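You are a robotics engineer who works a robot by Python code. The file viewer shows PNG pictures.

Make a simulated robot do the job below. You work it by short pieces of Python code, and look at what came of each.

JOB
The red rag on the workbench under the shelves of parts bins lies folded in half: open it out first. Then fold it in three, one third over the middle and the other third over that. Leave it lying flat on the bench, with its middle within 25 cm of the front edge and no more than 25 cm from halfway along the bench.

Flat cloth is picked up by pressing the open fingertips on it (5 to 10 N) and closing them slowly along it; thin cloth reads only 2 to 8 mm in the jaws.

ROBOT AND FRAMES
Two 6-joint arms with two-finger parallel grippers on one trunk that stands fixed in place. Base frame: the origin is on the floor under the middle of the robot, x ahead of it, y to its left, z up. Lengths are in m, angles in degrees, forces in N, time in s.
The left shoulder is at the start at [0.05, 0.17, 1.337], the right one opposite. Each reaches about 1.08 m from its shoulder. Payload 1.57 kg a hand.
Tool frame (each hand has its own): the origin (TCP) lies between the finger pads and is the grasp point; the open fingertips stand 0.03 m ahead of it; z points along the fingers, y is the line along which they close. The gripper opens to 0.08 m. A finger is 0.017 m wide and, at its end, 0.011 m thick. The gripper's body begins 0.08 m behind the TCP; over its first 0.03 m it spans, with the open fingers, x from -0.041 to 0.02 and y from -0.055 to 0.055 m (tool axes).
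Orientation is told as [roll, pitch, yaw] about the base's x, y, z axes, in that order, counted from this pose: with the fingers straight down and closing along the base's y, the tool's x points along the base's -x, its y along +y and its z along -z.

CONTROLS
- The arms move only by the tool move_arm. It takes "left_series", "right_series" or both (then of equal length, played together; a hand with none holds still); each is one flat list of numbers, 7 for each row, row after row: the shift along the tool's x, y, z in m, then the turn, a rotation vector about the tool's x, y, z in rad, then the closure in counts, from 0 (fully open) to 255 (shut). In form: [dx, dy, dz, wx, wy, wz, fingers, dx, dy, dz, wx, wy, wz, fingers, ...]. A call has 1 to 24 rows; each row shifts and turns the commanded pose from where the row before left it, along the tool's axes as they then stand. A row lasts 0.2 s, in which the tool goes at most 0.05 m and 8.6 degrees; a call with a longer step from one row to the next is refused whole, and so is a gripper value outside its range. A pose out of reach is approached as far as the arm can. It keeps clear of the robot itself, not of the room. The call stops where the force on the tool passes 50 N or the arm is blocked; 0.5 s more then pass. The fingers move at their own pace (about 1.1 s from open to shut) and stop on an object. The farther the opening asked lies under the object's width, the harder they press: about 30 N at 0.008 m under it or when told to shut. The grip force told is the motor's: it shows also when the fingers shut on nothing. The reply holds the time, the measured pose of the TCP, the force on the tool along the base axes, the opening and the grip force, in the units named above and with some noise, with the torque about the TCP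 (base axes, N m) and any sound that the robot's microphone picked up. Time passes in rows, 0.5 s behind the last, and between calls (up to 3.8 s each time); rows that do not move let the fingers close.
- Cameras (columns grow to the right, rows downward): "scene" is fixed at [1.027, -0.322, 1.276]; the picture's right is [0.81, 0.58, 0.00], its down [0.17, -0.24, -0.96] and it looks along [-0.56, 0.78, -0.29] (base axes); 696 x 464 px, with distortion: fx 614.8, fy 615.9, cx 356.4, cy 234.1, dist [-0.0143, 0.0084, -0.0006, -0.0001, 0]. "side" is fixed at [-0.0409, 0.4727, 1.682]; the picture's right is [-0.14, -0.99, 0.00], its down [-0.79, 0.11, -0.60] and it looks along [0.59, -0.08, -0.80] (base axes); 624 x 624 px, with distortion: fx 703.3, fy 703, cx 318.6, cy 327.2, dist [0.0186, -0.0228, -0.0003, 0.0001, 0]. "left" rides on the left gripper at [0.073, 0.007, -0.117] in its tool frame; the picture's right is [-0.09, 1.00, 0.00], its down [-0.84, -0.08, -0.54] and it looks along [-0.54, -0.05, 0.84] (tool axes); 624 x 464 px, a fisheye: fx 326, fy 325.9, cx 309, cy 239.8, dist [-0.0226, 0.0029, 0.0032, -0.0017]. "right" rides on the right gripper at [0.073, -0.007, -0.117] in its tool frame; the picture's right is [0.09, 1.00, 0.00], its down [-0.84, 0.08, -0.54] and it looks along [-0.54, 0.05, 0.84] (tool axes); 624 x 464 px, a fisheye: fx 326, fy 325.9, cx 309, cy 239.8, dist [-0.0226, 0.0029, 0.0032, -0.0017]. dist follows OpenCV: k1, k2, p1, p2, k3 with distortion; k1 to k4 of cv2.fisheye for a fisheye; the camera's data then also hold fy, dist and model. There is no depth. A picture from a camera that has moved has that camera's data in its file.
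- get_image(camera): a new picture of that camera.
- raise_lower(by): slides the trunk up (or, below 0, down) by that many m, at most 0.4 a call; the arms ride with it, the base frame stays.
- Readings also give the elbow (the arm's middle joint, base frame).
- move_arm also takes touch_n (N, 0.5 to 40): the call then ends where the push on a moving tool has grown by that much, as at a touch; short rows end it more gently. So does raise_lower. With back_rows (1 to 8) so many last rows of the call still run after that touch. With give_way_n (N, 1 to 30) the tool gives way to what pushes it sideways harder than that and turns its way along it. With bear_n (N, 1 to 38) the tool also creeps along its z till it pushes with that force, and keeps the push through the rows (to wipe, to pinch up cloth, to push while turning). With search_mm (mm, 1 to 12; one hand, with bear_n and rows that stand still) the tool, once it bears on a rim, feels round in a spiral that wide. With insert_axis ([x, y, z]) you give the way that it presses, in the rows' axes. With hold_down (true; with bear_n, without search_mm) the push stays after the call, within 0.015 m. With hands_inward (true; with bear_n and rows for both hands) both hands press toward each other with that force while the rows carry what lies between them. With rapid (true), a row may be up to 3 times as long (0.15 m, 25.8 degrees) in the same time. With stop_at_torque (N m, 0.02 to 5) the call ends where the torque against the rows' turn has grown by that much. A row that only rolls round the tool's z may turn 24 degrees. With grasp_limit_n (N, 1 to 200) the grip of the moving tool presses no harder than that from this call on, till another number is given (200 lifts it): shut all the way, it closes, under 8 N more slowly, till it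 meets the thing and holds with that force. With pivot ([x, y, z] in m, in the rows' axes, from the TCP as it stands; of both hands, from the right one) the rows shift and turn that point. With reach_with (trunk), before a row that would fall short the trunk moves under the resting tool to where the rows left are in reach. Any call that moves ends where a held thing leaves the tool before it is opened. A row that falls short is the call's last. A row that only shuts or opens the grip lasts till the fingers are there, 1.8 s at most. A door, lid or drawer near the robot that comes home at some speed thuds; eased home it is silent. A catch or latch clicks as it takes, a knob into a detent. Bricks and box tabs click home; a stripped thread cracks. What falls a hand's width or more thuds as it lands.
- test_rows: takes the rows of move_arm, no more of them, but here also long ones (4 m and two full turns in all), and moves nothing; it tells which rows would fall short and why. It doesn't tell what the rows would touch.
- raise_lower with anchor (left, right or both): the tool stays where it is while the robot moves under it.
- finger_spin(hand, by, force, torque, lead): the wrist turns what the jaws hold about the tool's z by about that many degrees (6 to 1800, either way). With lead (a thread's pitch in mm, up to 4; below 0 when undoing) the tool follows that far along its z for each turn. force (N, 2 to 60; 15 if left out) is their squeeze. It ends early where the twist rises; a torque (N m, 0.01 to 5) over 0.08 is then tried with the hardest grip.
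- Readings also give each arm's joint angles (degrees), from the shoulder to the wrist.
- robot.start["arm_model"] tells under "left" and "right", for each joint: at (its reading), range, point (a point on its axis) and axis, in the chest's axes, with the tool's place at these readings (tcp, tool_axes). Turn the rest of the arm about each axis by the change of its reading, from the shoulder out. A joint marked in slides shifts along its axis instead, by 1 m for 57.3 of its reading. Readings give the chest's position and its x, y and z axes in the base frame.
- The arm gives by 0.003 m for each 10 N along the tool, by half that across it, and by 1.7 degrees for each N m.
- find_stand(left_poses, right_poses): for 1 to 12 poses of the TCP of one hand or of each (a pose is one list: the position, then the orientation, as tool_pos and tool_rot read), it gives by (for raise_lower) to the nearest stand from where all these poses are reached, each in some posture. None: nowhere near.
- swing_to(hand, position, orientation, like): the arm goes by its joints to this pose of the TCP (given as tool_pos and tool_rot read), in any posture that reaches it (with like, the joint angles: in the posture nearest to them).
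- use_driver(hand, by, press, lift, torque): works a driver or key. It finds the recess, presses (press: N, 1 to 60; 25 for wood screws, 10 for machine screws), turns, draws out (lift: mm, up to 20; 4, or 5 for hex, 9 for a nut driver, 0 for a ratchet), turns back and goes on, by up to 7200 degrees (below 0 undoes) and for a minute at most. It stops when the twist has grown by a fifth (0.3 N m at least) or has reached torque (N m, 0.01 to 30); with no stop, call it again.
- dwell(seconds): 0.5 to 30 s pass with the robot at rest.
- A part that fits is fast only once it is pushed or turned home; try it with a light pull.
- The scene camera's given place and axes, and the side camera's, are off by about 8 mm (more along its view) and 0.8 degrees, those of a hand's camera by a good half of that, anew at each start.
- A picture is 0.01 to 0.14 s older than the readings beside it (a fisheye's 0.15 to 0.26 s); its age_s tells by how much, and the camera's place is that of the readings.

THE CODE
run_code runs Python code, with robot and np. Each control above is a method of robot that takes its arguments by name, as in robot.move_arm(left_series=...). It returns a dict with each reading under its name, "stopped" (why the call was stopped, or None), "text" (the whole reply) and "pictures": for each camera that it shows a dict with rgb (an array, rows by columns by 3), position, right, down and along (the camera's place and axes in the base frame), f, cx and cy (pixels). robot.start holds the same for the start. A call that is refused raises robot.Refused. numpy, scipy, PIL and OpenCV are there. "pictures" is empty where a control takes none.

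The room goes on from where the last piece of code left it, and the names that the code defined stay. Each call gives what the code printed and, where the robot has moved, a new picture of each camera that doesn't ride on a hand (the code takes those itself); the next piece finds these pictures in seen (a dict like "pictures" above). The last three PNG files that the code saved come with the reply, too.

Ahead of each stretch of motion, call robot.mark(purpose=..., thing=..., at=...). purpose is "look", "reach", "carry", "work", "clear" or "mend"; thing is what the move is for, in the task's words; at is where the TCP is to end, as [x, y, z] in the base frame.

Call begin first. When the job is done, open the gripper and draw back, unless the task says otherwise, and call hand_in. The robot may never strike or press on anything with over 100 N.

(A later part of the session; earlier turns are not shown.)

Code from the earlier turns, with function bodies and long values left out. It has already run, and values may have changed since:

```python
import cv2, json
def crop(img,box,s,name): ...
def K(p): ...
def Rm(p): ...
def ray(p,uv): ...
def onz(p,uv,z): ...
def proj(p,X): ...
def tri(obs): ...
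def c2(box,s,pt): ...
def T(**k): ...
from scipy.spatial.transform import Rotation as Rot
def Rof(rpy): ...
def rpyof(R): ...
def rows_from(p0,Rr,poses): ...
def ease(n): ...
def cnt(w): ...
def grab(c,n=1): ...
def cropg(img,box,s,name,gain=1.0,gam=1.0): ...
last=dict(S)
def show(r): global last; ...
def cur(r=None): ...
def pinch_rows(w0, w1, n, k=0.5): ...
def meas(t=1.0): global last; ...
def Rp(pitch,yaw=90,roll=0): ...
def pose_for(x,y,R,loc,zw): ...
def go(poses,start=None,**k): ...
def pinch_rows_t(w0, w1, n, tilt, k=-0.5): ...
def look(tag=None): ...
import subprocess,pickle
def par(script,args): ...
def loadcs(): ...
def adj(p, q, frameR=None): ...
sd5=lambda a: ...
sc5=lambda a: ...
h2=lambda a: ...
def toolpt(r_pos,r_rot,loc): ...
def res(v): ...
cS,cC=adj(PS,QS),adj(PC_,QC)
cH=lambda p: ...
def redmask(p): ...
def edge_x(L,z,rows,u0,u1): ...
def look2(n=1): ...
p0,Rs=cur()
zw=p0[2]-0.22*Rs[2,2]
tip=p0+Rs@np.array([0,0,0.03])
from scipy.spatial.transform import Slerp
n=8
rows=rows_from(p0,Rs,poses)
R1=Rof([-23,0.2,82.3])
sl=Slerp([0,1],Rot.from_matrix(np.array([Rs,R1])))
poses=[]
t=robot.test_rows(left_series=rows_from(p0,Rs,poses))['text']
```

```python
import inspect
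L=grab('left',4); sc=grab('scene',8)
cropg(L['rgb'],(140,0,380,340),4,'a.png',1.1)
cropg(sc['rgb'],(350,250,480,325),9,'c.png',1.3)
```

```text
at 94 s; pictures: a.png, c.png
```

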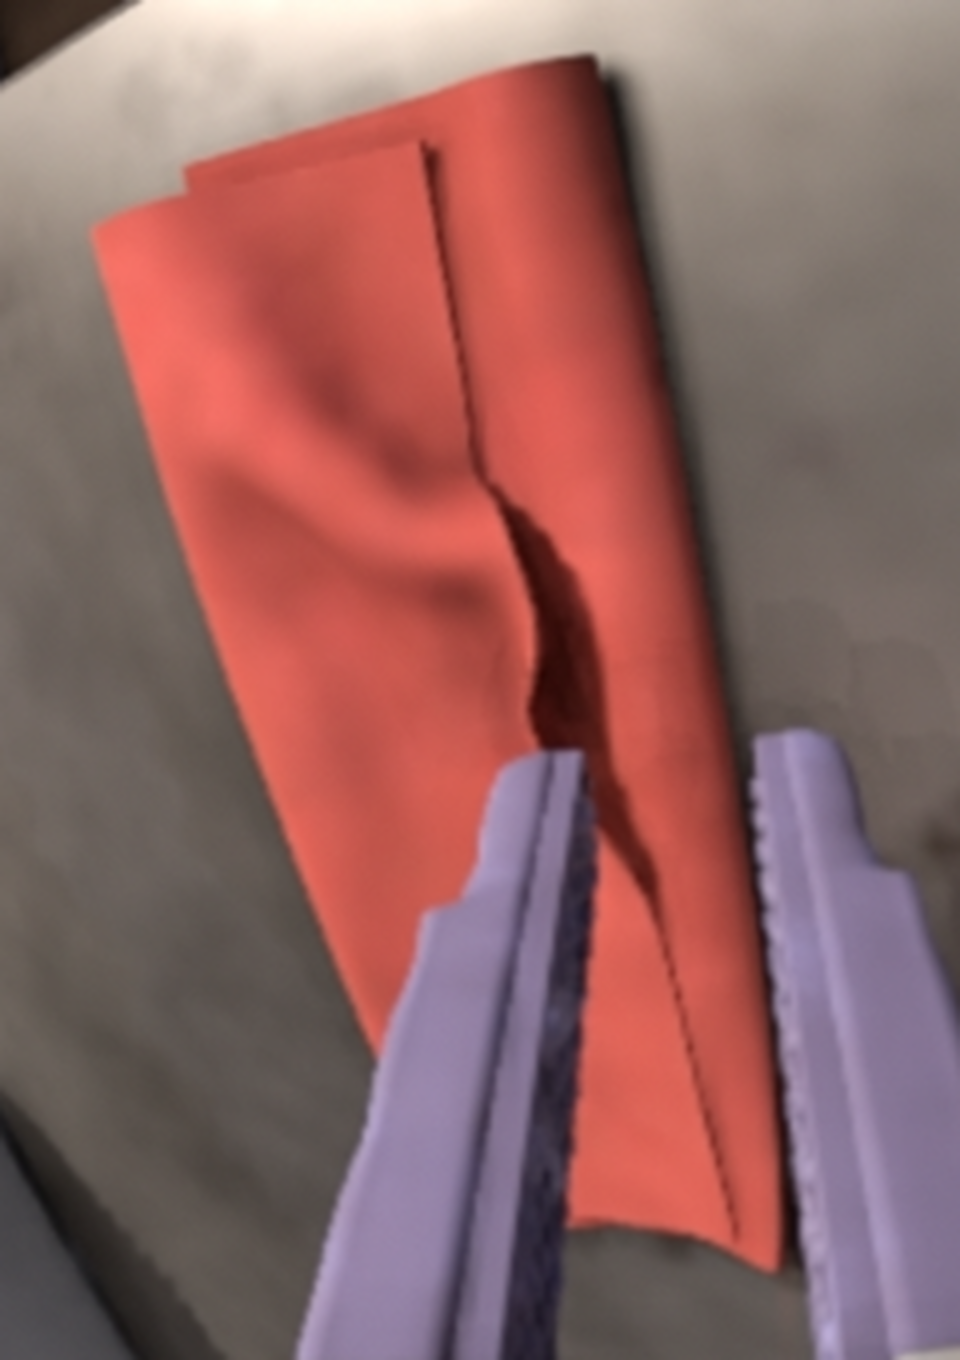

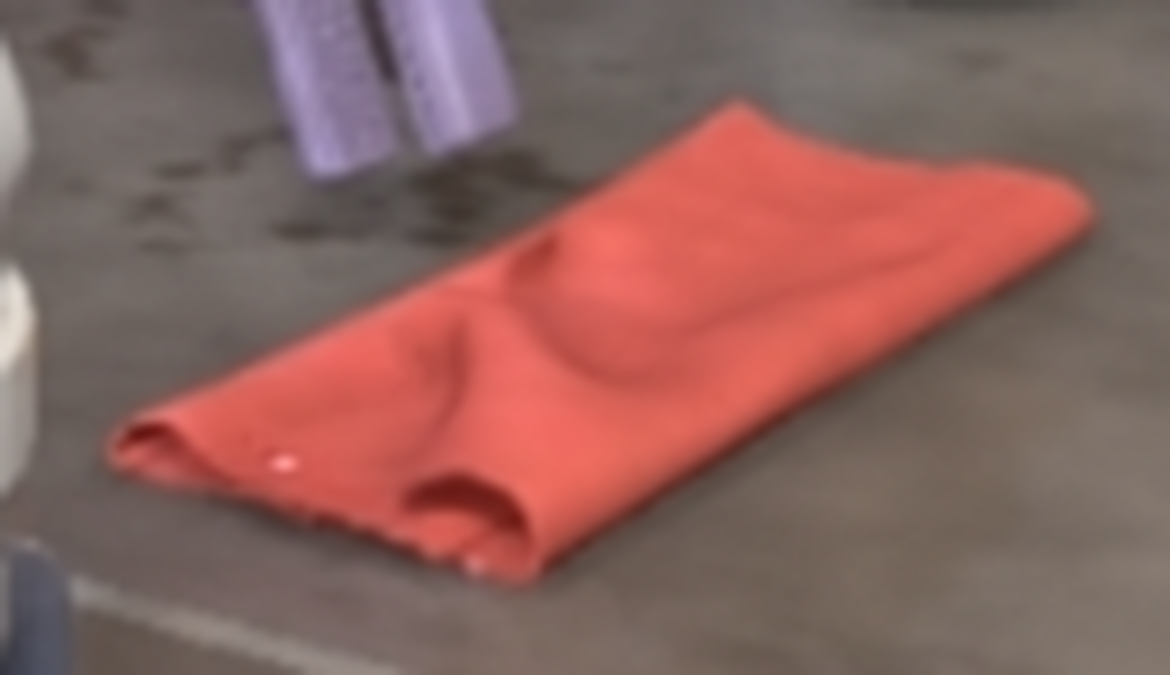

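```python
H=cH(L)
h4=lambda a:c2((140,0,380,340),4,a); s9=lambda a:c2((350,250,480,325),9,a)
print('front corner flap',tri([(H,h4((422,142))),(cC,s9((287,463)))]))
print('first flap corner',tri([(H,h4((188,166))),(cC,s9((474,566)))]))
print('nose1 front',tri([(H,h4((594,57))),(cC,s9((112,440)))]))
print('nose2 front',tri([(H,h4((93,234))),(cC,s9((525,510)))]))
print('nose1 back',tri([(H,h4((778,1272))),(cC,s9((738,98)))]))
print('edge top a',tri([(H,h4((535,640))),(cC,s9((510,275)))]))
print('edge top b',tri([(H,h4((530,715))),(cC,s9((555,235)))]))
print('edge top c',tri([(H,h4((505,525))),(cC,s9((450,292)))]))
for uv in [(422,142),(450,320),(475,460),(660,920),(738,1238)]: print(uv,onz(H,h4(uv),0.906).round(4))
for uv in [(594,57),(660,380),(730,720),(770,1050),(778,1272),(93,234),(180,550),(270,800),(380,1060)]: print('o',uv,onz(H,h4(uv),0.907).round(4))
# rectified top view
def rect(cam,img,z,x0=0.50,x1=0.66,y0=0.37,y1=0.61,s=4000):
    xs=np.arange(x0,x1,1/s); ys=np.arange(y1,y0,-1/s)
    X,Y=np.meshgrid(xs,ys); P=np.stack([X,Y,np.full_like(X,z)],-1).reshape(-1,3)
    uv=proj(cam,P).reshape(X.shape+(2,)).astype(np.float32)
    o=cv2.remap(img.astype(np.uint8),uv[...,0],uv[...,1],cv2.INTER_CUBIC)
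    for x in np.arange(np.ceil(x0*50)/50,x1,0.02):
        c=int((x-x0)*s); o[::6,c]=255; cv2.putText(o,'%.2f'%x,(c+2,12),0,0.4,(255,255,0))
    for y in np.arange(np.ceil(y0*50)/50,y1,0.02):
        r=int((y1-y)*s); o[min(r,len(o)-1),::6]=255; cv2.putText(o,'%.2f'%y,(2,r-2),0,0.4,(255,255,0))
    return o
from PIL import Image
Image.fromarray(np.hstack([rect(H,np.clip(L['rgb'],0,255),0.908),rect(cC,np.clip(sc['rgb']*1.3,0,255),0.908)])).save('a.png')
```

```text
front corner flap (array([0.5589, 0.4003, 0.904 ]), [array([-3.2,  4.1]), array([-1.8,  0.7])])
first flap corner (array([0.6039, 0.3877, 0.9012]), [array([-2.5,  3.5]), array([-1.7,  0.8])])
nose1 front (array([0.529 , 0.3954, 0.9037]), [array([-0.7,  0.9]), array([-0.4,  0.1])])
nose2 front (array([0.6134, 0.3921, 0.9132]), [array([-0.,  0.]), array([-0.,  0.])])
nose1 back (array([0.543 , 0.5931, 0.9098]), [array([-0.1,  0.1]), array([-0. ,  0.1])])
edge top a (array([0.5578, 0.4746, 0.9123]), [array([-4. ,  5.3]), array([-1.9,  1.3])])
edge top b (array([0.5602, 0.4852, 0.9164]), [array([-4.8,  6.5]), array([-2.2,  1.8])])
edge top c (array([0.556 , 0.4569, 0.9147]), [array([-4.1,  5.4]), array([-2. ,  1.2])])
(422, 142) [[0.555  0.3991 0.906 ]]
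(450, 320) [[0.558  0.4251 0.906 ]]
(475, 460) [[0.5601 0.4457 0.906 ]]
(660, 920) [[0.5501 0.5209 0.906 ]]
(738, 1238) [[0.5515 0.5891 0.906 ]]
o (594, 57) [[0.527  0.3957 0.907 ]]
o (660, 380) [[0.529  0.4399 0.907 ]]
o (730, 720) [[0.5303 0.488  0.907 ]]
o (770, 1050) [[0.5359 0.5443 0.907 ]]
o (778, 1272) [[0.5444 0.596  0.907 ]]
o (93, 234) [[0.62   0.3906 0.907 ]]
o (180, 550) [[0.622 0.448 0.907]]
o (270, 800) [[0.6215 0.4958 0.907 ]]
o (380, 1060) [[0.6194 0.5525 0.907 ]]
at 94 s; pictures: a.png
```

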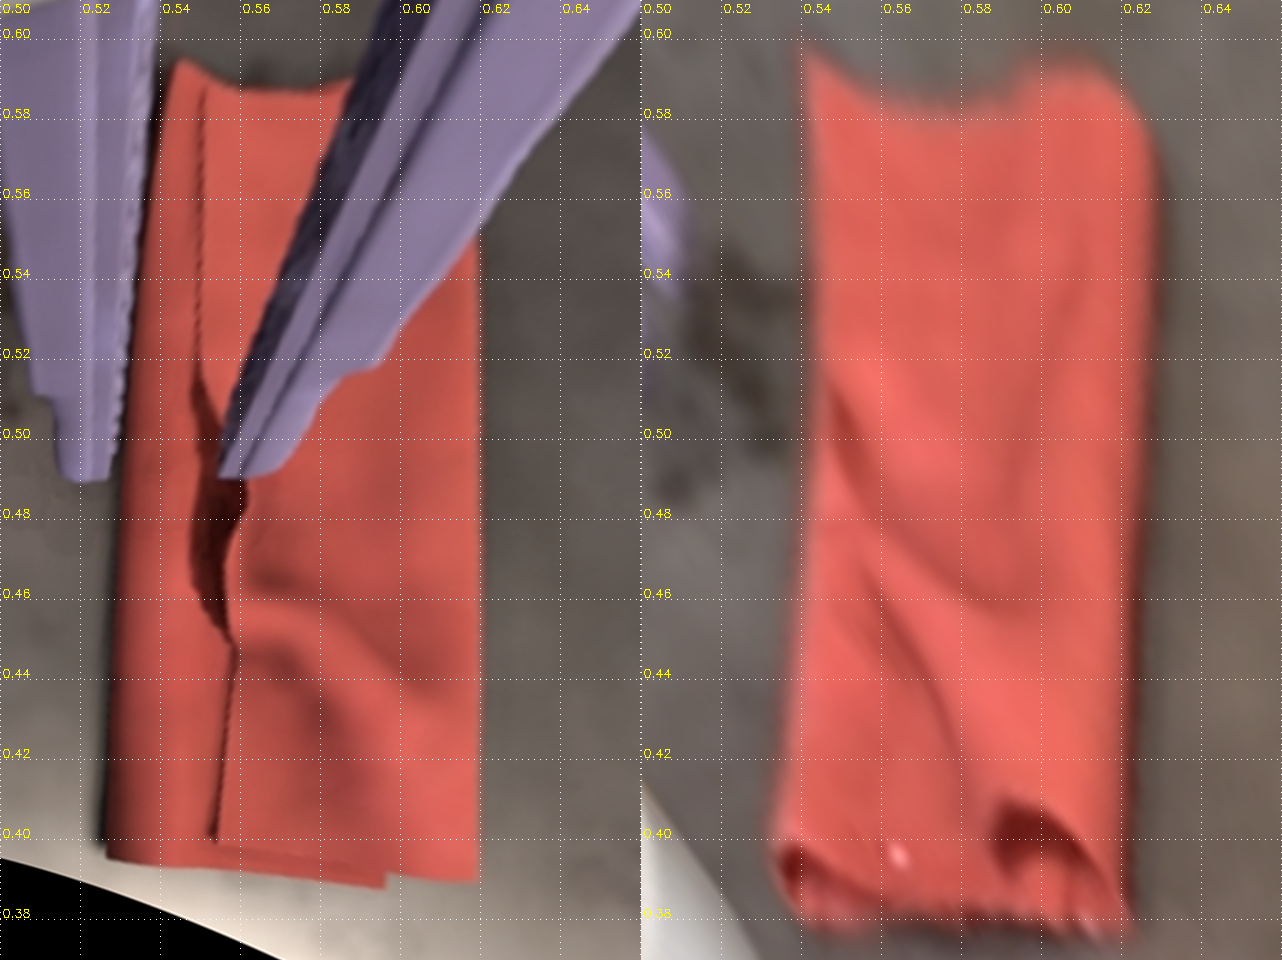

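```python
import os
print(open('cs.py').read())
print('-----------')
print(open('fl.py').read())
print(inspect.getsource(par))
print(os.cpu_count())
```

```text
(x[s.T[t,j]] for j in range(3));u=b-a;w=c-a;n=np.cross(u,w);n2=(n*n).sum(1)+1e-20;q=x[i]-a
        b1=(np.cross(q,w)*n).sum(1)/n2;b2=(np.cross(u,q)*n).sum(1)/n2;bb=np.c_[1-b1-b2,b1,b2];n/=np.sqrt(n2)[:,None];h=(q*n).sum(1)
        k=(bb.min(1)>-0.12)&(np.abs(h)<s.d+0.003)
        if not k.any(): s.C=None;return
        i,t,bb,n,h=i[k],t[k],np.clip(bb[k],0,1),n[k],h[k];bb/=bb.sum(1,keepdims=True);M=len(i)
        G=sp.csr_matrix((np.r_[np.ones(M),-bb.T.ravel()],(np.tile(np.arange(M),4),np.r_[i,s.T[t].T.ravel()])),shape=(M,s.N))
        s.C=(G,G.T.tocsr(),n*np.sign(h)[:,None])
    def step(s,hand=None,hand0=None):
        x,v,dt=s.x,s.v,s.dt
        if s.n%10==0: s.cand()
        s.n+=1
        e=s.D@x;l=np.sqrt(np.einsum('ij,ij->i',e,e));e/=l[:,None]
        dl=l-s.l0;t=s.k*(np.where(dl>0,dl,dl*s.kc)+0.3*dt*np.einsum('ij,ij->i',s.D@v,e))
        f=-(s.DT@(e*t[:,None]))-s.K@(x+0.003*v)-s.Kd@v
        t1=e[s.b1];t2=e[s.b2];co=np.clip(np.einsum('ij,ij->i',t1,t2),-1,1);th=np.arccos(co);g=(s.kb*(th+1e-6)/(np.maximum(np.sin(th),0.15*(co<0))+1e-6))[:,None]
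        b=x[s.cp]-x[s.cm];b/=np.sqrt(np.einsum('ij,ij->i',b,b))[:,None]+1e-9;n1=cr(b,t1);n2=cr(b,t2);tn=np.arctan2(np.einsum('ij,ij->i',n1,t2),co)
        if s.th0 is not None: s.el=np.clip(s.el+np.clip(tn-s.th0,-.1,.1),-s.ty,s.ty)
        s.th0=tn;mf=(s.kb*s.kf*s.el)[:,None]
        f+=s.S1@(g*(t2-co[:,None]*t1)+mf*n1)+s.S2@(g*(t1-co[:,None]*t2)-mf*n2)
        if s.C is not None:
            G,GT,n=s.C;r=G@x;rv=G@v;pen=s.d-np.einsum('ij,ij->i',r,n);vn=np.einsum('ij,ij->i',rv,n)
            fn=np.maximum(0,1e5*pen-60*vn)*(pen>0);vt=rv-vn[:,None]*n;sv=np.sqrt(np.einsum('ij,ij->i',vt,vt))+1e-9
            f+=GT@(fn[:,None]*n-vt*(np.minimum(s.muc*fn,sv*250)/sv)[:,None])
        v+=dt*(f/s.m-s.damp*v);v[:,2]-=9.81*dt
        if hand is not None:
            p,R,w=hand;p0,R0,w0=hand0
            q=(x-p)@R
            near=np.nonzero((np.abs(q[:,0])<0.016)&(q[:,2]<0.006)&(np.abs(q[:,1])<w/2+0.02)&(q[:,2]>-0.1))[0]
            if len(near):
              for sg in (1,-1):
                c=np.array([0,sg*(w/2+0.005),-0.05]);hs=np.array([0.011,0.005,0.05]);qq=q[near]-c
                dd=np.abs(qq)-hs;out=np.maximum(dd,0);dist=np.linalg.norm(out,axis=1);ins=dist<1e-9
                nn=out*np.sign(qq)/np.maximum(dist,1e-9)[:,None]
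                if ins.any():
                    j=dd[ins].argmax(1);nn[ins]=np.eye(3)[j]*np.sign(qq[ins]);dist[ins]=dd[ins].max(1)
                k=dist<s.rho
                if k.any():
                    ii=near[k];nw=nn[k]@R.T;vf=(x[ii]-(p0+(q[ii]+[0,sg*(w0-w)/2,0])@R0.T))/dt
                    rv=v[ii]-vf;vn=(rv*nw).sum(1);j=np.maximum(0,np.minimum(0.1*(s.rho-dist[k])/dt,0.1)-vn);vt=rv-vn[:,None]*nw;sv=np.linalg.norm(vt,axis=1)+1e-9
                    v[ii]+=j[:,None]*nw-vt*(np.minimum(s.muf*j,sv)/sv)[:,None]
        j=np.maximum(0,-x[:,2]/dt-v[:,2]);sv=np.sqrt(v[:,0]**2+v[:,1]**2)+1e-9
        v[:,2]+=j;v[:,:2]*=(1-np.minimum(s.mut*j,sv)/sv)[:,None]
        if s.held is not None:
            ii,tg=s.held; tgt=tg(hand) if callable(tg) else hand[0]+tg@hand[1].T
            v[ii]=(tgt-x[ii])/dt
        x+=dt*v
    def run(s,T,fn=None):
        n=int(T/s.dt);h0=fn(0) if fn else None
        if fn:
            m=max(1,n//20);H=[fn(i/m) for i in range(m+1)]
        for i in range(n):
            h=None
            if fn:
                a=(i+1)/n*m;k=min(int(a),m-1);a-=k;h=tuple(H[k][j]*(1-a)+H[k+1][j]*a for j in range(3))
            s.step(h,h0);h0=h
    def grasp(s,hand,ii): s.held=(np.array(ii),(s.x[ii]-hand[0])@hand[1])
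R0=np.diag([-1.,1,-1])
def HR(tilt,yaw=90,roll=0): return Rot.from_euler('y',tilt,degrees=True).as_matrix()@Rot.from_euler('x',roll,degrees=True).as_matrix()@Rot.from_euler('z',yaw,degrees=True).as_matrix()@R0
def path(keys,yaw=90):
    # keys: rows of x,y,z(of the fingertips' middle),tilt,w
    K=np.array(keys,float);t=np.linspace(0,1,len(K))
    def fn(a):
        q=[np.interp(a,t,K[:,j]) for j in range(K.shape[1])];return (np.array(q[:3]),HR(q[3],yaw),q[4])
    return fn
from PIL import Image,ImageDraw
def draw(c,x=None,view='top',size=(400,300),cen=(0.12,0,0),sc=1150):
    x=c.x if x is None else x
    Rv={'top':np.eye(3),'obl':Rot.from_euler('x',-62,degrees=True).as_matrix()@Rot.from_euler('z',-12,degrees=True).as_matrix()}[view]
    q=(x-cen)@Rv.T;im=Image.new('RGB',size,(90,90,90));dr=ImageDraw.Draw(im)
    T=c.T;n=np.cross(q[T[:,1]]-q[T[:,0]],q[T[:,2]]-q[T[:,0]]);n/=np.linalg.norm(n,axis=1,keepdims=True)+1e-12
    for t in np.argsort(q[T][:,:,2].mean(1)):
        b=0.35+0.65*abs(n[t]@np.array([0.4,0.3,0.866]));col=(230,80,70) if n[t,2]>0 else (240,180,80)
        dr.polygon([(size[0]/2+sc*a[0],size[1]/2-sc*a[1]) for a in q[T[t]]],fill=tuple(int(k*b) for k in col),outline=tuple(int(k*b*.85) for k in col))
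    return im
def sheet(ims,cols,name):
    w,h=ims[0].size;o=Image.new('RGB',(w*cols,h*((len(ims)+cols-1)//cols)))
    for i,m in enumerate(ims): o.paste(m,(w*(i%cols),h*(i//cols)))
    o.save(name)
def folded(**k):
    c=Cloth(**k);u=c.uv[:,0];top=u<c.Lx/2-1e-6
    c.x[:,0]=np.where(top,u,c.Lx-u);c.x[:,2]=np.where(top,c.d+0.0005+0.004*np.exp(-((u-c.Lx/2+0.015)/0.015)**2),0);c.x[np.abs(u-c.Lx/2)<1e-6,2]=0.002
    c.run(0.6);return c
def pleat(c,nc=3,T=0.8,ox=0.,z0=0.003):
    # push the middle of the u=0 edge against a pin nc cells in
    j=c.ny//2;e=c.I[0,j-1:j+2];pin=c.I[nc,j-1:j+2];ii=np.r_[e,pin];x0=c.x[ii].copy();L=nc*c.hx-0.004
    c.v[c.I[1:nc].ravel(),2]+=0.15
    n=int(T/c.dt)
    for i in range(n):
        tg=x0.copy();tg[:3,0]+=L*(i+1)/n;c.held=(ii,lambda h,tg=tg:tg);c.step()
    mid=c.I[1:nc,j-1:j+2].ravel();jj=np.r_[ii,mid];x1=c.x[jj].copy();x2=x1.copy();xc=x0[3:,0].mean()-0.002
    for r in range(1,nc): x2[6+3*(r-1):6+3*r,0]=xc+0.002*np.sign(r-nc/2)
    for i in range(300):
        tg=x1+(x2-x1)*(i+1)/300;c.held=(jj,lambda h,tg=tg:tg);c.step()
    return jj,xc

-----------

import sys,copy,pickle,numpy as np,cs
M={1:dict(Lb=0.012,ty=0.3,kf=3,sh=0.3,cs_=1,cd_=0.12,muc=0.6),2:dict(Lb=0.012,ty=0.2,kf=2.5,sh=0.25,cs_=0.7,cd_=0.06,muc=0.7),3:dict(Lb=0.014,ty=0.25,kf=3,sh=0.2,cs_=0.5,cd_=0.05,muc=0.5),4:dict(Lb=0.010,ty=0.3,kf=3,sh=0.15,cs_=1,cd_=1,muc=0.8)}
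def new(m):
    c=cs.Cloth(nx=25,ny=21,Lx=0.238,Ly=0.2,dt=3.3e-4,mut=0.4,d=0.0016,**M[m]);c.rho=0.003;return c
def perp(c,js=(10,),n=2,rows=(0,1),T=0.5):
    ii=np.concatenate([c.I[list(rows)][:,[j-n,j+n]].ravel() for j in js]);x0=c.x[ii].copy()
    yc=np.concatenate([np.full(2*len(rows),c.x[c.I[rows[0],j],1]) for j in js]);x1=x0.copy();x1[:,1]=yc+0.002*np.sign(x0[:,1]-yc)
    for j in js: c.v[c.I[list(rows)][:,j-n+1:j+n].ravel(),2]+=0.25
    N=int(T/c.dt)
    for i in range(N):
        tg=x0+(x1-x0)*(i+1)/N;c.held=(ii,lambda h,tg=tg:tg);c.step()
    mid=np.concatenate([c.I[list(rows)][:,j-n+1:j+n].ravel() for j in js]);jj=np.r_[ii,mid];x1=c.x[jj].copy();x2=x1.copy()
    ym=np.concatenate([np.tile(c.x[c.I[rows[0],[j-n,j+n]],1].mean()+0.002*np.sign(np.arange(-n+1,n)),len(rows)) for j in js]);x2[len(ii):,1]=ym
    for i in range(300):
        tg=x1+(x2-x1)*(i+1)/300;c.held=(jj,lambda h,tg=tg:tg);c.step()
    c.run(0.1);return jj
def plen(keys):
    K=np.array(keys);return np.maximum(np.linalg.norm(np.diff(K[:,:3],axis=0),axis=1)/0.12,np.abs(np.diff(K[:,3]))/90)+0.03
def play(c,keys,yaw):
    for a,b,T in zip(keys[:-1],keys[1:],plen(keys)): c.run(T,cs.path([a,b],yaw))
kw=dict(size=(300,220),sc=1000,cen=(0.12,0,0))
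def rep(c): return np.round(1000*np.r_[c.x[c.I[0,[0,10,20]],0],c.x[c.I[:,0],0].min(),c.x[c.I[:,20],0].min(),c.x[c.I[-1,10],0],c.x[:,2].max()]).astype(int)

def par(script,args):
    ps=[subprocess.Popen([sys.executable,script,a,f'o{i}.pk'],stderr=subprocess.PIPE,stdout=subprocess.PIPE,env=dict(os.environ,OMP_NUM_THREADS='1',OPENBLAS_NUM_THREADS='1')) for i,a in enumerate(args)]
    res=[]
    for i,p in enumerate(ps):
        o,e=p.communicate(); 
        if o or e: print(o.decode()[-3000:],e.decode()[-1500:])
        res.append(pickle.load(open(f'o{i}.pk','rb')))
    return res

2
at 94 s; pictures: none, as the robot has not moved
```

```python
open('k1.py','w').write('''
import sys,copy,pickle,numpy as np,cs,fl
from scipy.interpolate import splprep,splev
def build(m):
    c=fl.new(m);d=c.d
    ys=np.linspace(0,0.2,21)
    for j,y in enumerate(ys):
        x1=np.interp(y,[0,0.1,0.15,0.2],[0.529,0.533,0.537,0.543]);x2=np.interp(y,[0,0.05,0.1,0.2],[0.614,0.617,0.619,0.621]);xa=np.interp(y,[0,0.1,0.2],[0.604,0.607,0.615]);h=np.interp(y,[0,0.06,0.1,0.2],[0.016,0.014,0.012,0.012])
        P=[(xa,d),(x1+0.045,d),(x1+0.032,d+.0005),(x1+0.018,0.007),(x1+0.007,0.010),(x1,0.0055),(x1+0.005,0.0005),(x1+0.015,0),(x2-0.02,0),(x2-0.007,0.0005),(x2,h/2),(x2-0.008,h),(x2-0.022,h*0.72),(x2-0.04,2*d+0.001),(x1+0.03,2*d+0.001),(x1+0.018,0.009),(x1+0.007,0.012),(x1-0.01,0.012)]
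        P=np.array(P);s=np.r_[0,np.cumsum(np.linalg.norm(np.diff(P,axis=0),axis=1))]*0.985
        u=np.arange(25)*c.hx
        c.x[c.I[:,j]]=np.c_[np.interp(u,s,P[:,0]),np.full(25,0.391+y),np.interp(u,s,P[:,1])]
    c.el[:]=0
    x0=c.x.copy();low=np.r_[c.I[0:2].ravel(),c.I[10:14].ravel()]
    e=np.r_[c.I[24,[0,2,4]],c.I[24,[14,17,20]],c.I[24,[7,10]],c.I[22,10]]
    tgt=np.array([[0.557,0.400,2*d],[0.5585,0.420,2*d],[0.5605,0.440,2*d],[0.5505,0.528,0.007],[0.551,0.558,0.008],[0.5515,0.588,0.010],[0.556,0.460,0.013],[0.560,0.489,0.015],[0.576,0.489,0.004]])
    ii=np.r_[low,e];N=1200
    for i in range(N+600):
        a=min(1,(i+1)/N);tg=x0[ii].copy();tg[len(low):]+=a*(tgt-x0[e]);c.held=(ii,lambda h,tg=tg:tg);c.step()
    c.held=None;c.run(0.5);return c
def rep(c):
    x=c.x;I=c.I
    return 'edge x %s cornY %s | nose1 %s nose2 %s | f1edge %s | zmax %.1f p90 %.1f'%(np.round(1000*x[I[24,[0,5,10,15,20]],0]).astype(int),np.round(1000*x[[I[24,0],I[12,0],I[24,20],I[12,20]],1]).astype(int),np.round(1000*x[I[:14][:,[0,10,20]],0].min(0)).astype(int),np.round(1000*x[I[10:][:,[0,10,20]],0].max(0)).astype(int),np.round(1000*x[I[0,[0,10,20]],0]).astype(int),1000*x[:,2].max(),1000*np.percentile(x[:,2],90))
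def pic(c):
    return [cs.draw(c,view='top',size=(260,440),cen=(0.575,0.49,0),sc=2000),cs.draw(c,view='obl',size=(260,440),cen=(0.575,0.49,0),sc=2000)]
if __name__=='__main__':
    out={}
    for m in eval(sys.argv[1]):
        c=build(m);print(m,rep(c));out[m]=c
    pickle.dump(out,open(sys.argv[2],'wb'))
''')
import time,importlib,cs,fl,k1
t=time.time();res=par('k1.py',['[1,2]','[3,4]']);print(time.time()-t)
S={**res[0],**res[1]};pickle.dump(S,open('S.pk','wb'))
cs.sheet(sum([k1.pic(S[m]) for m in S],[]),4,'s.png')
```

```text
1 edge x [553 553 552 551 550] cornY [389 392 587 591] | nose1 [531 537 543] nose2 [617 619 622] | f1edge [602 608 613] | zmax 14.5 p90 9.7
2 edge x [555 554 554 552 551] cornY [388 392 587 591] | nose1 [531 537 543] nose2 [618 621 623] | f1edge [603 608 613] | zmax 13.0 p90 9.5
 
3 edge x [554 552 552 550 548] cornY [388 392 587 591] | nose1 [531 537 544] nose2 [617 618 621] | f1edge [604 608 612] | zmax 14.9 p90 10.7
4 edge x [554 553 552 551 549] cornY [387 392 586 592] | nose1 [530 537 543] nose2 [619 620 622] | f1edge [603 608 613] | zmax 9.9 p90 8.5
 
14.284105777740479
at 94 s; pictures: s.png
```

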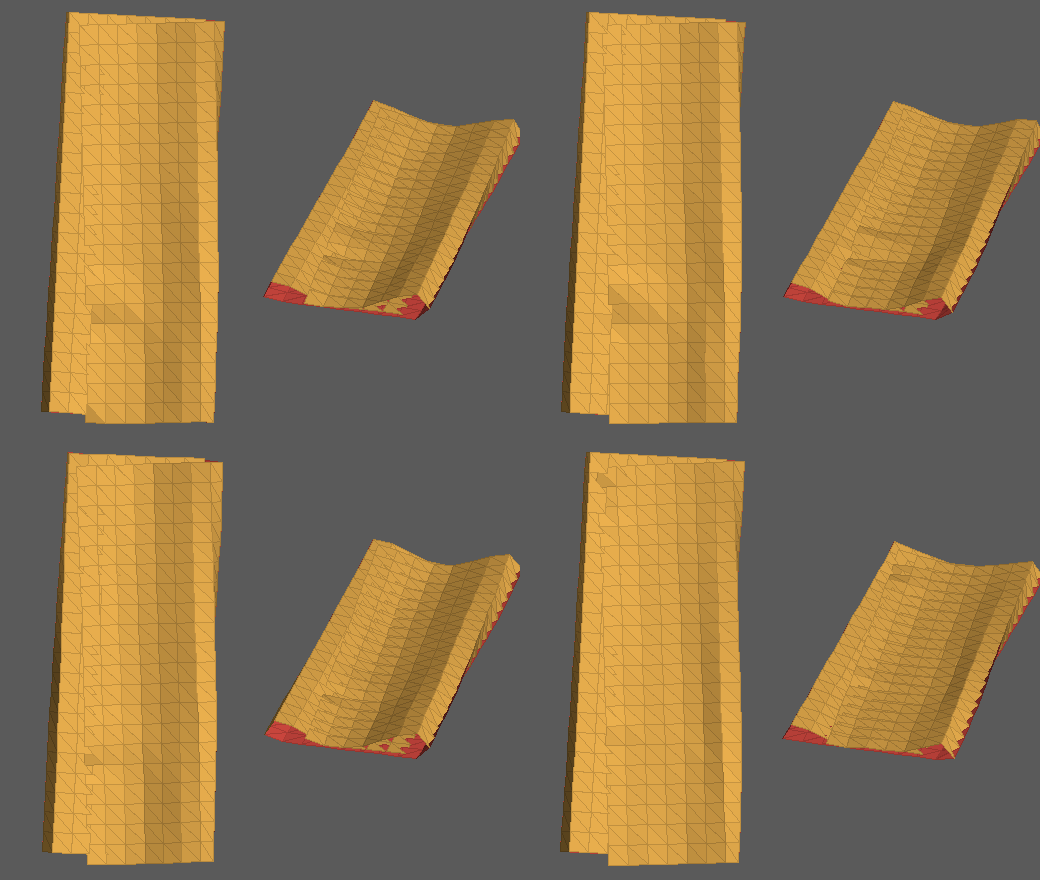

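```python
open('k2.py','w').write('''
import sys,copy,pickle,numpy as np,cs,fl,k1
fl.M[5]=dict(Lb=0.012,ty=0.15,kf=3,sh=0.2,cs_=0.7,cd_=0.06,muc=1.3)
fl.M[6]=dict(Lb=0.011,ty=0.2,kf=4,sh=0.1,cs_=0.5,cd_=0.05,muc=1.1)
if __name__=='__main__':
    out={}
    for m in eval(sys.argv[1]):
        c=k1.build(m);print(m,k1.rep(c));out[m]=c
    pickle.dump(out,open(sys.argv[2],'wb'))
''')
t=time.time();res=par('k2.py',['[5]','[6]']);print(time.time()-t)
S2={**res[0],**res[1]};pickle.dump(S2,open('S.pk','wb'))
cs.sheet(sum([k1.pic(S2[m]) for m in S2],[]),4,'s.png')
```

```text
5 edge x [555 554 554 552 552] cornY [389 392 588 591] | nose1 [530 537 544] nose2 [618 621 623] | f1edge [603 608 613] | zmax 12.9 p90 9.4
 
6 edge x [555 554 553 551 549] cornY [388 391 587 591] | nose1 [531 536 544] nose2 [619 620 623] | f1edge [603 608 613] | zmax 12.9 p90 9.1
 
6.23075795173645
at 94 s; pictures: s.png
```

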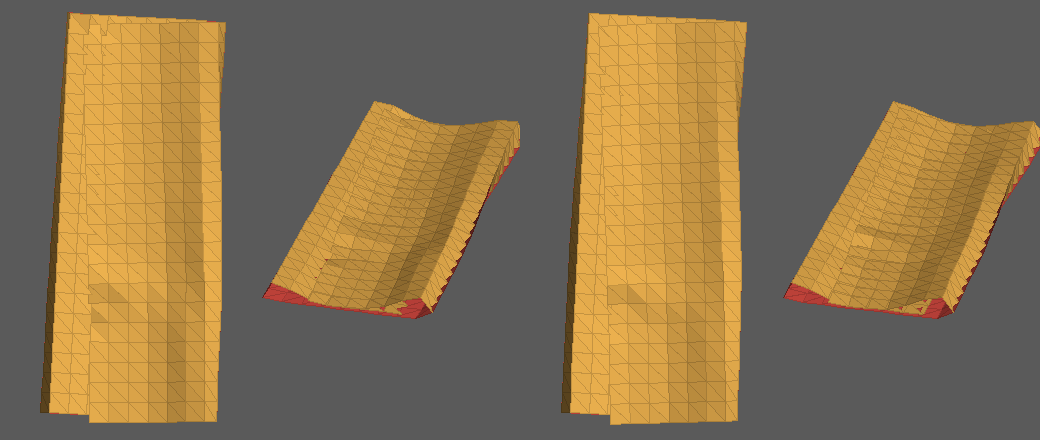

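```python
from scipy.interpolate import PchipInterpolator
p0,Rs=cur(); zw=p0[2]-0.22*Rs[2,2]; tip=p0+Rs@[0,0,0.03]
e=Rot.from_matrix(Rs@Rof([0,0,0]).T).as_euler('YXZ',degrees=True); print(e,tip,zw)
keys=np.array([
 [0, tip[0],tip[1],e[0],e[1],e[2],0.020],
 [3, 0.551,0.518,-19.5,10,85,0.012],
 [6, 0.572,0.541,-7,17,88,0.010],
 [8, 0.575,0.533,-1,12,90,0.010],
 [10,0.575,0.512,0,7.5,90,0.010],
 [13,0.575,0.482,0,7,90,0.010]])
F=PchipInterpolator(keys[:,0],keys[:,1:])
def mk(q):
    R=Rp(q[2],q[4],q[3]); return (pose_for(q[0],q[1],R,[0,0,0.03],zw),R,cnt(q[5]))
qs=[F(t) for t in range(1,14)]
poses=[mk(q) for q in qs]
poses=[(p,R,cnt(0.010)) for p,R,c in poses]
for (p,R,c),q in zip(poses,qs):
    w=q[5]/2+0.011
    cs4=np.array([p+R@[a,b,0.03] for a in(-.0085,.0085) for b in(-w,w)])
    print(p.round(4),cs4[cs4[:,2].argmin()].round(4))
rows=rows_from(p0,Rs,poses); print(len(rows)//7,np.abs(np.array(rows).reshape(-1,7)).max(0))
print(robot.test_rows(left_series=rows)['text'])
q2=[np.array([0.575-0.009*s**1.5,0.482-0.115*s,0,7+8*max(0,(s-0.8)/0.2)**2,90-6*s,0.010]) for s in np.arange(1,11)/10]
print(robot.test_rows(left_series=rows_from(p0,Rs,poses+[mk(q) for q in q2]))['text'])
```

```text
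[-22.7976  -3.1311  82.8518] [0.5298 0.492  0.9279] 1.1580107593176205
[0.5255 0.4999 0.9546] [0.5184 0.4947 0.9191]
[0.5332 0.5063 0.9541] [0.5268 0.5031 0.9189]
[0.5411 0.5128 0.9538] [0.5347 0.5111 0.9189]
[0.5509 0.5207 0.9524] [0.5431 0.5205 0.9179]
[0.5614 0.5286 0.9506] [0.5512 0.5295 0.9169]
[0.5685 0.5322 0.9492] [0.5561 0.5334 0.9164]
[0.5724 0.5306 0.946 ] [0.5581 0.5304 0.9139]
[0.5745 0.5268 0.9429] [0.559  0.5247 0.9115]
[0.5749 0.5188 0.9409] [0.559  0.5152 0.9098]
[0.575  0.5081 0.9399] [0.591  0.5036 0.909 ]
[0.575  0.498  0.9398] [0.591  0.4934 0.9089]
[0.575  0.4881 0.9397] [0.591  0.4834 0.9089]
[0.575  0.4783 0.9397] [0.591  0.4736 0.9088]
13 [  0.0107   0.0091   0.0063   0.085    0.0879   0.011  223.125 ]
every row is in reach
every row is in reach
at 94 s; pictures: scene, side
```

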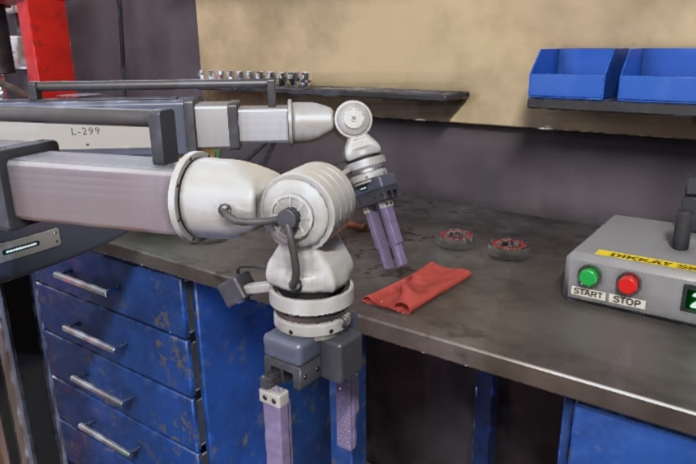

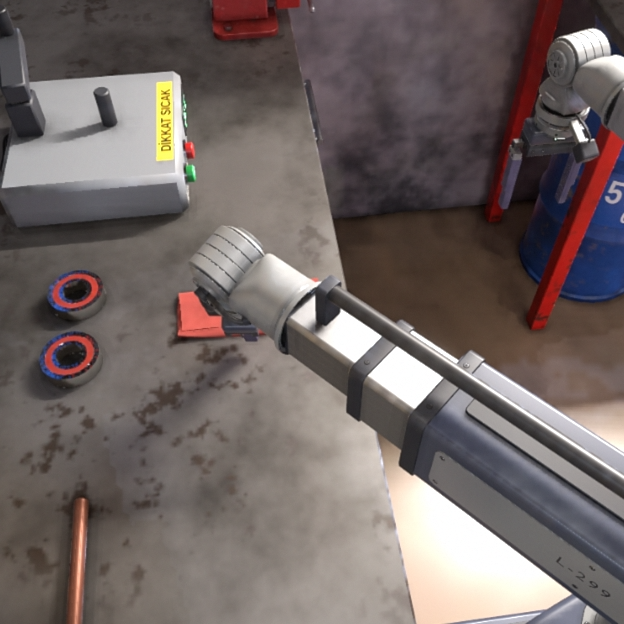

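```python
robot.mark(purpose="work",thing="red rag (smooth the top third flat)",at=[0.566,0.36,0.946])
go(poses,(p0,Rs))
L,sd,sc=look2()
```

```text
t 96.6 stop None pos [0.5737, 0.4741, 0.9395] rot [0.1, -7.2, 90.2] F [0.8, 0.3, 0.0] Tq [-0.01, -0.02, 0.01] w 0.0094 gf 0.0
    ["left joints allow a turn about the tool's z of: [230.0, -110.0]"]
at 97 s; pictures: scene, side, a.png, b.png, c.png
```

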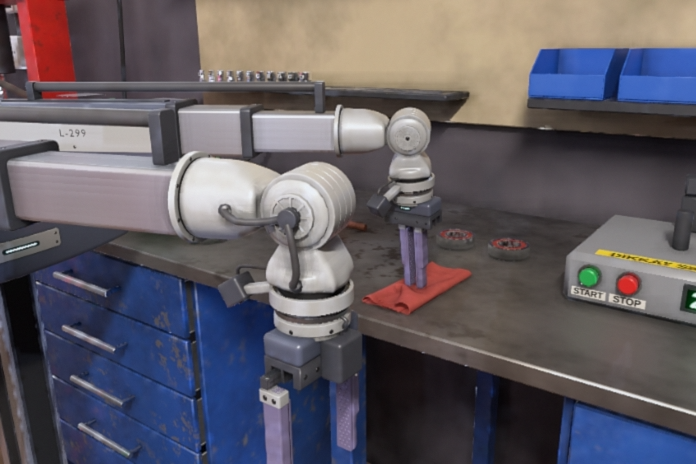

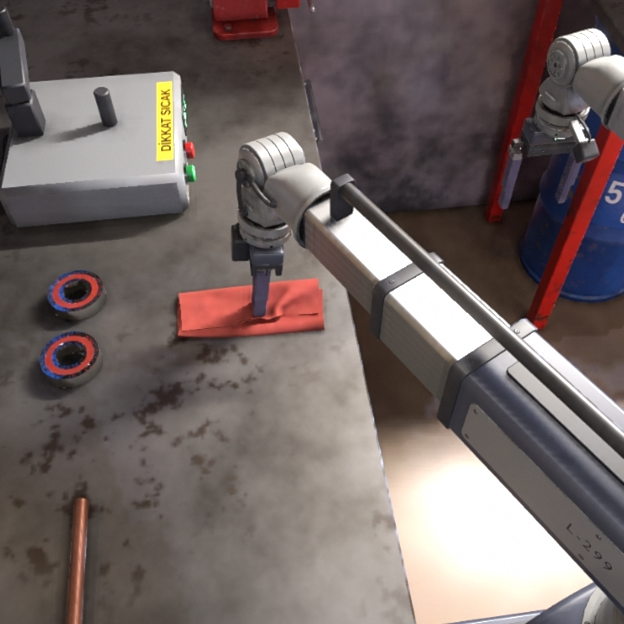

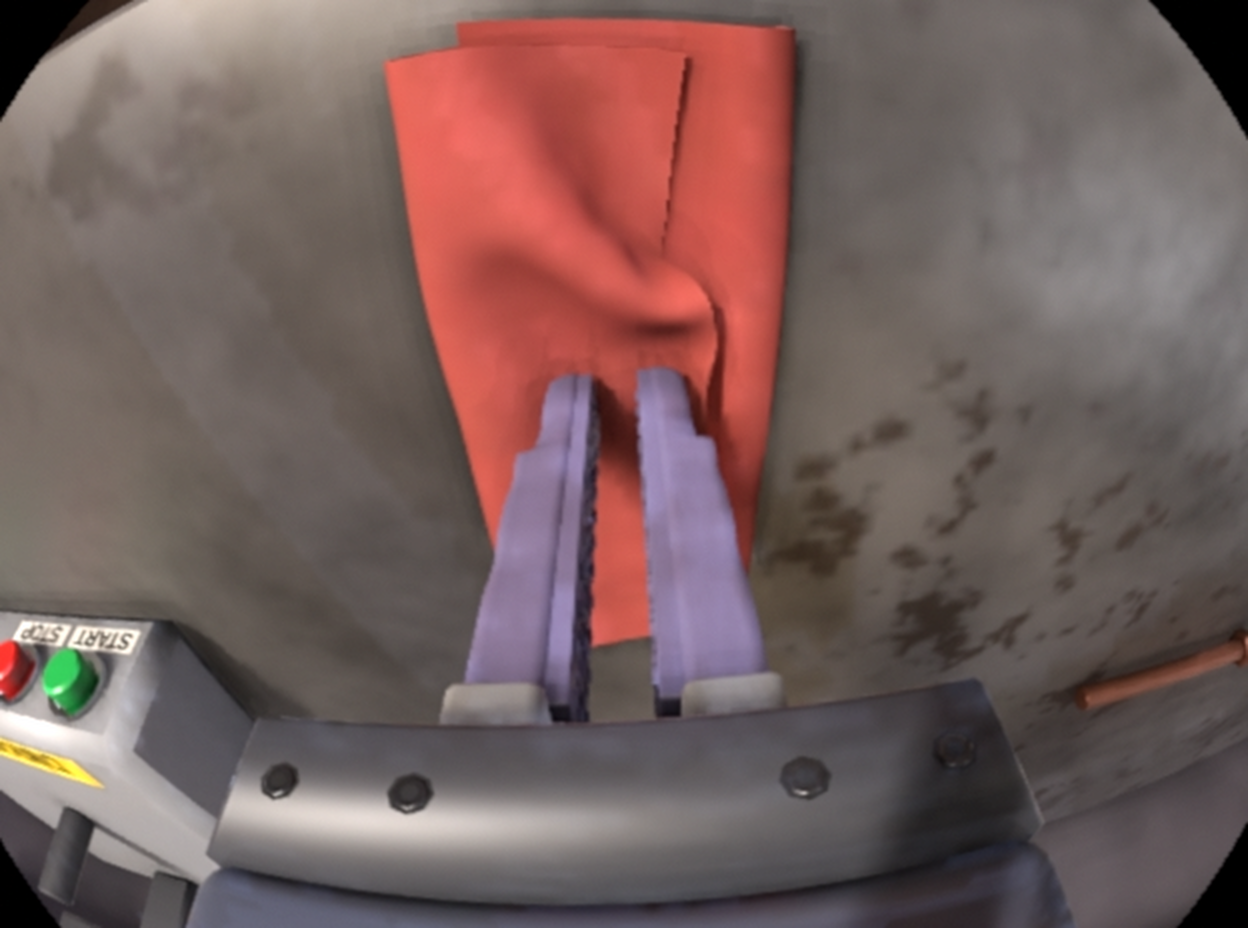

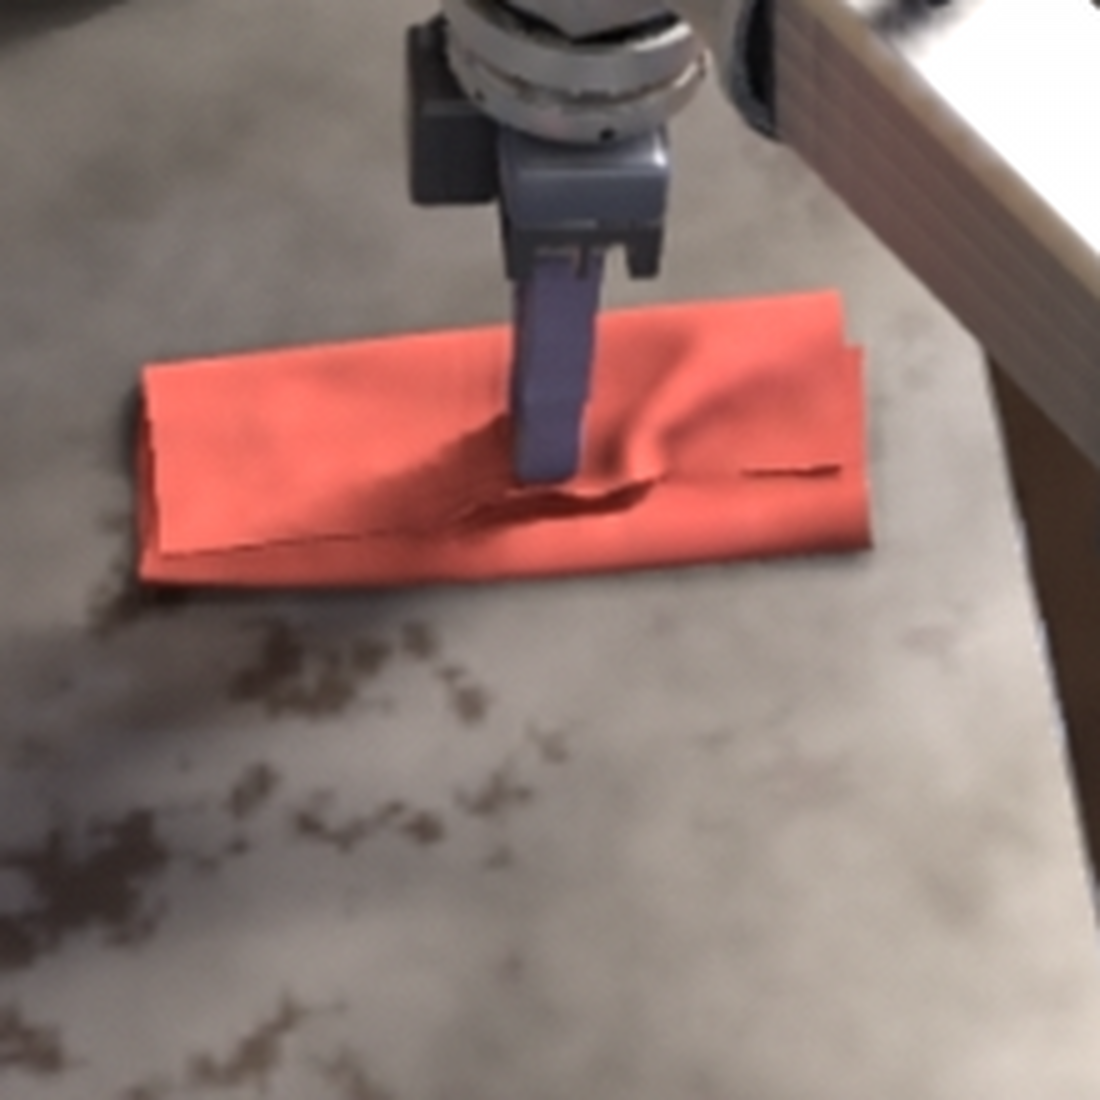

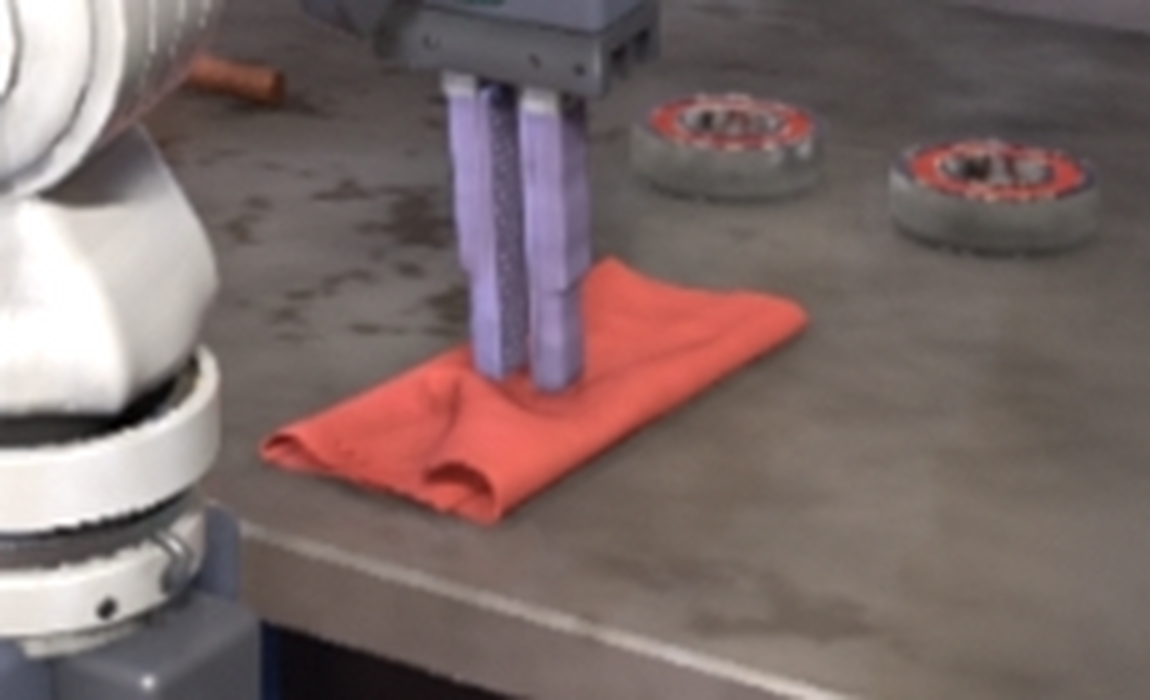

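```python
p0,Rs=cur(); tip=p0+Rs@[0,0,0.03]; print(tip)
q2=[np.array([tip[0]-0.004*s,tip[1]-0.030*s,0,7,90-2*s,0.010]) for s in np.arange(1,5)/4]
go([mk(q) for q in q2],(p0,Rs))
L,sd,sc=look2()
```

```text
[0.5736 0.4779 0.9097]
t 97.9 stop None pos [0.5706, 0.4464, 0.9386] rot [0.1, -6.9, 88.0] F [0.3, -0.1, 0.7] Tq [0.01, 0.0, 0.01] w 0.0094 gf 0.1
    ["left joints allow a turn about the tool's z of: [230.0, -110.0]"]
at 98 s; pictures: scene, side, a.png, b.png, c.png
```

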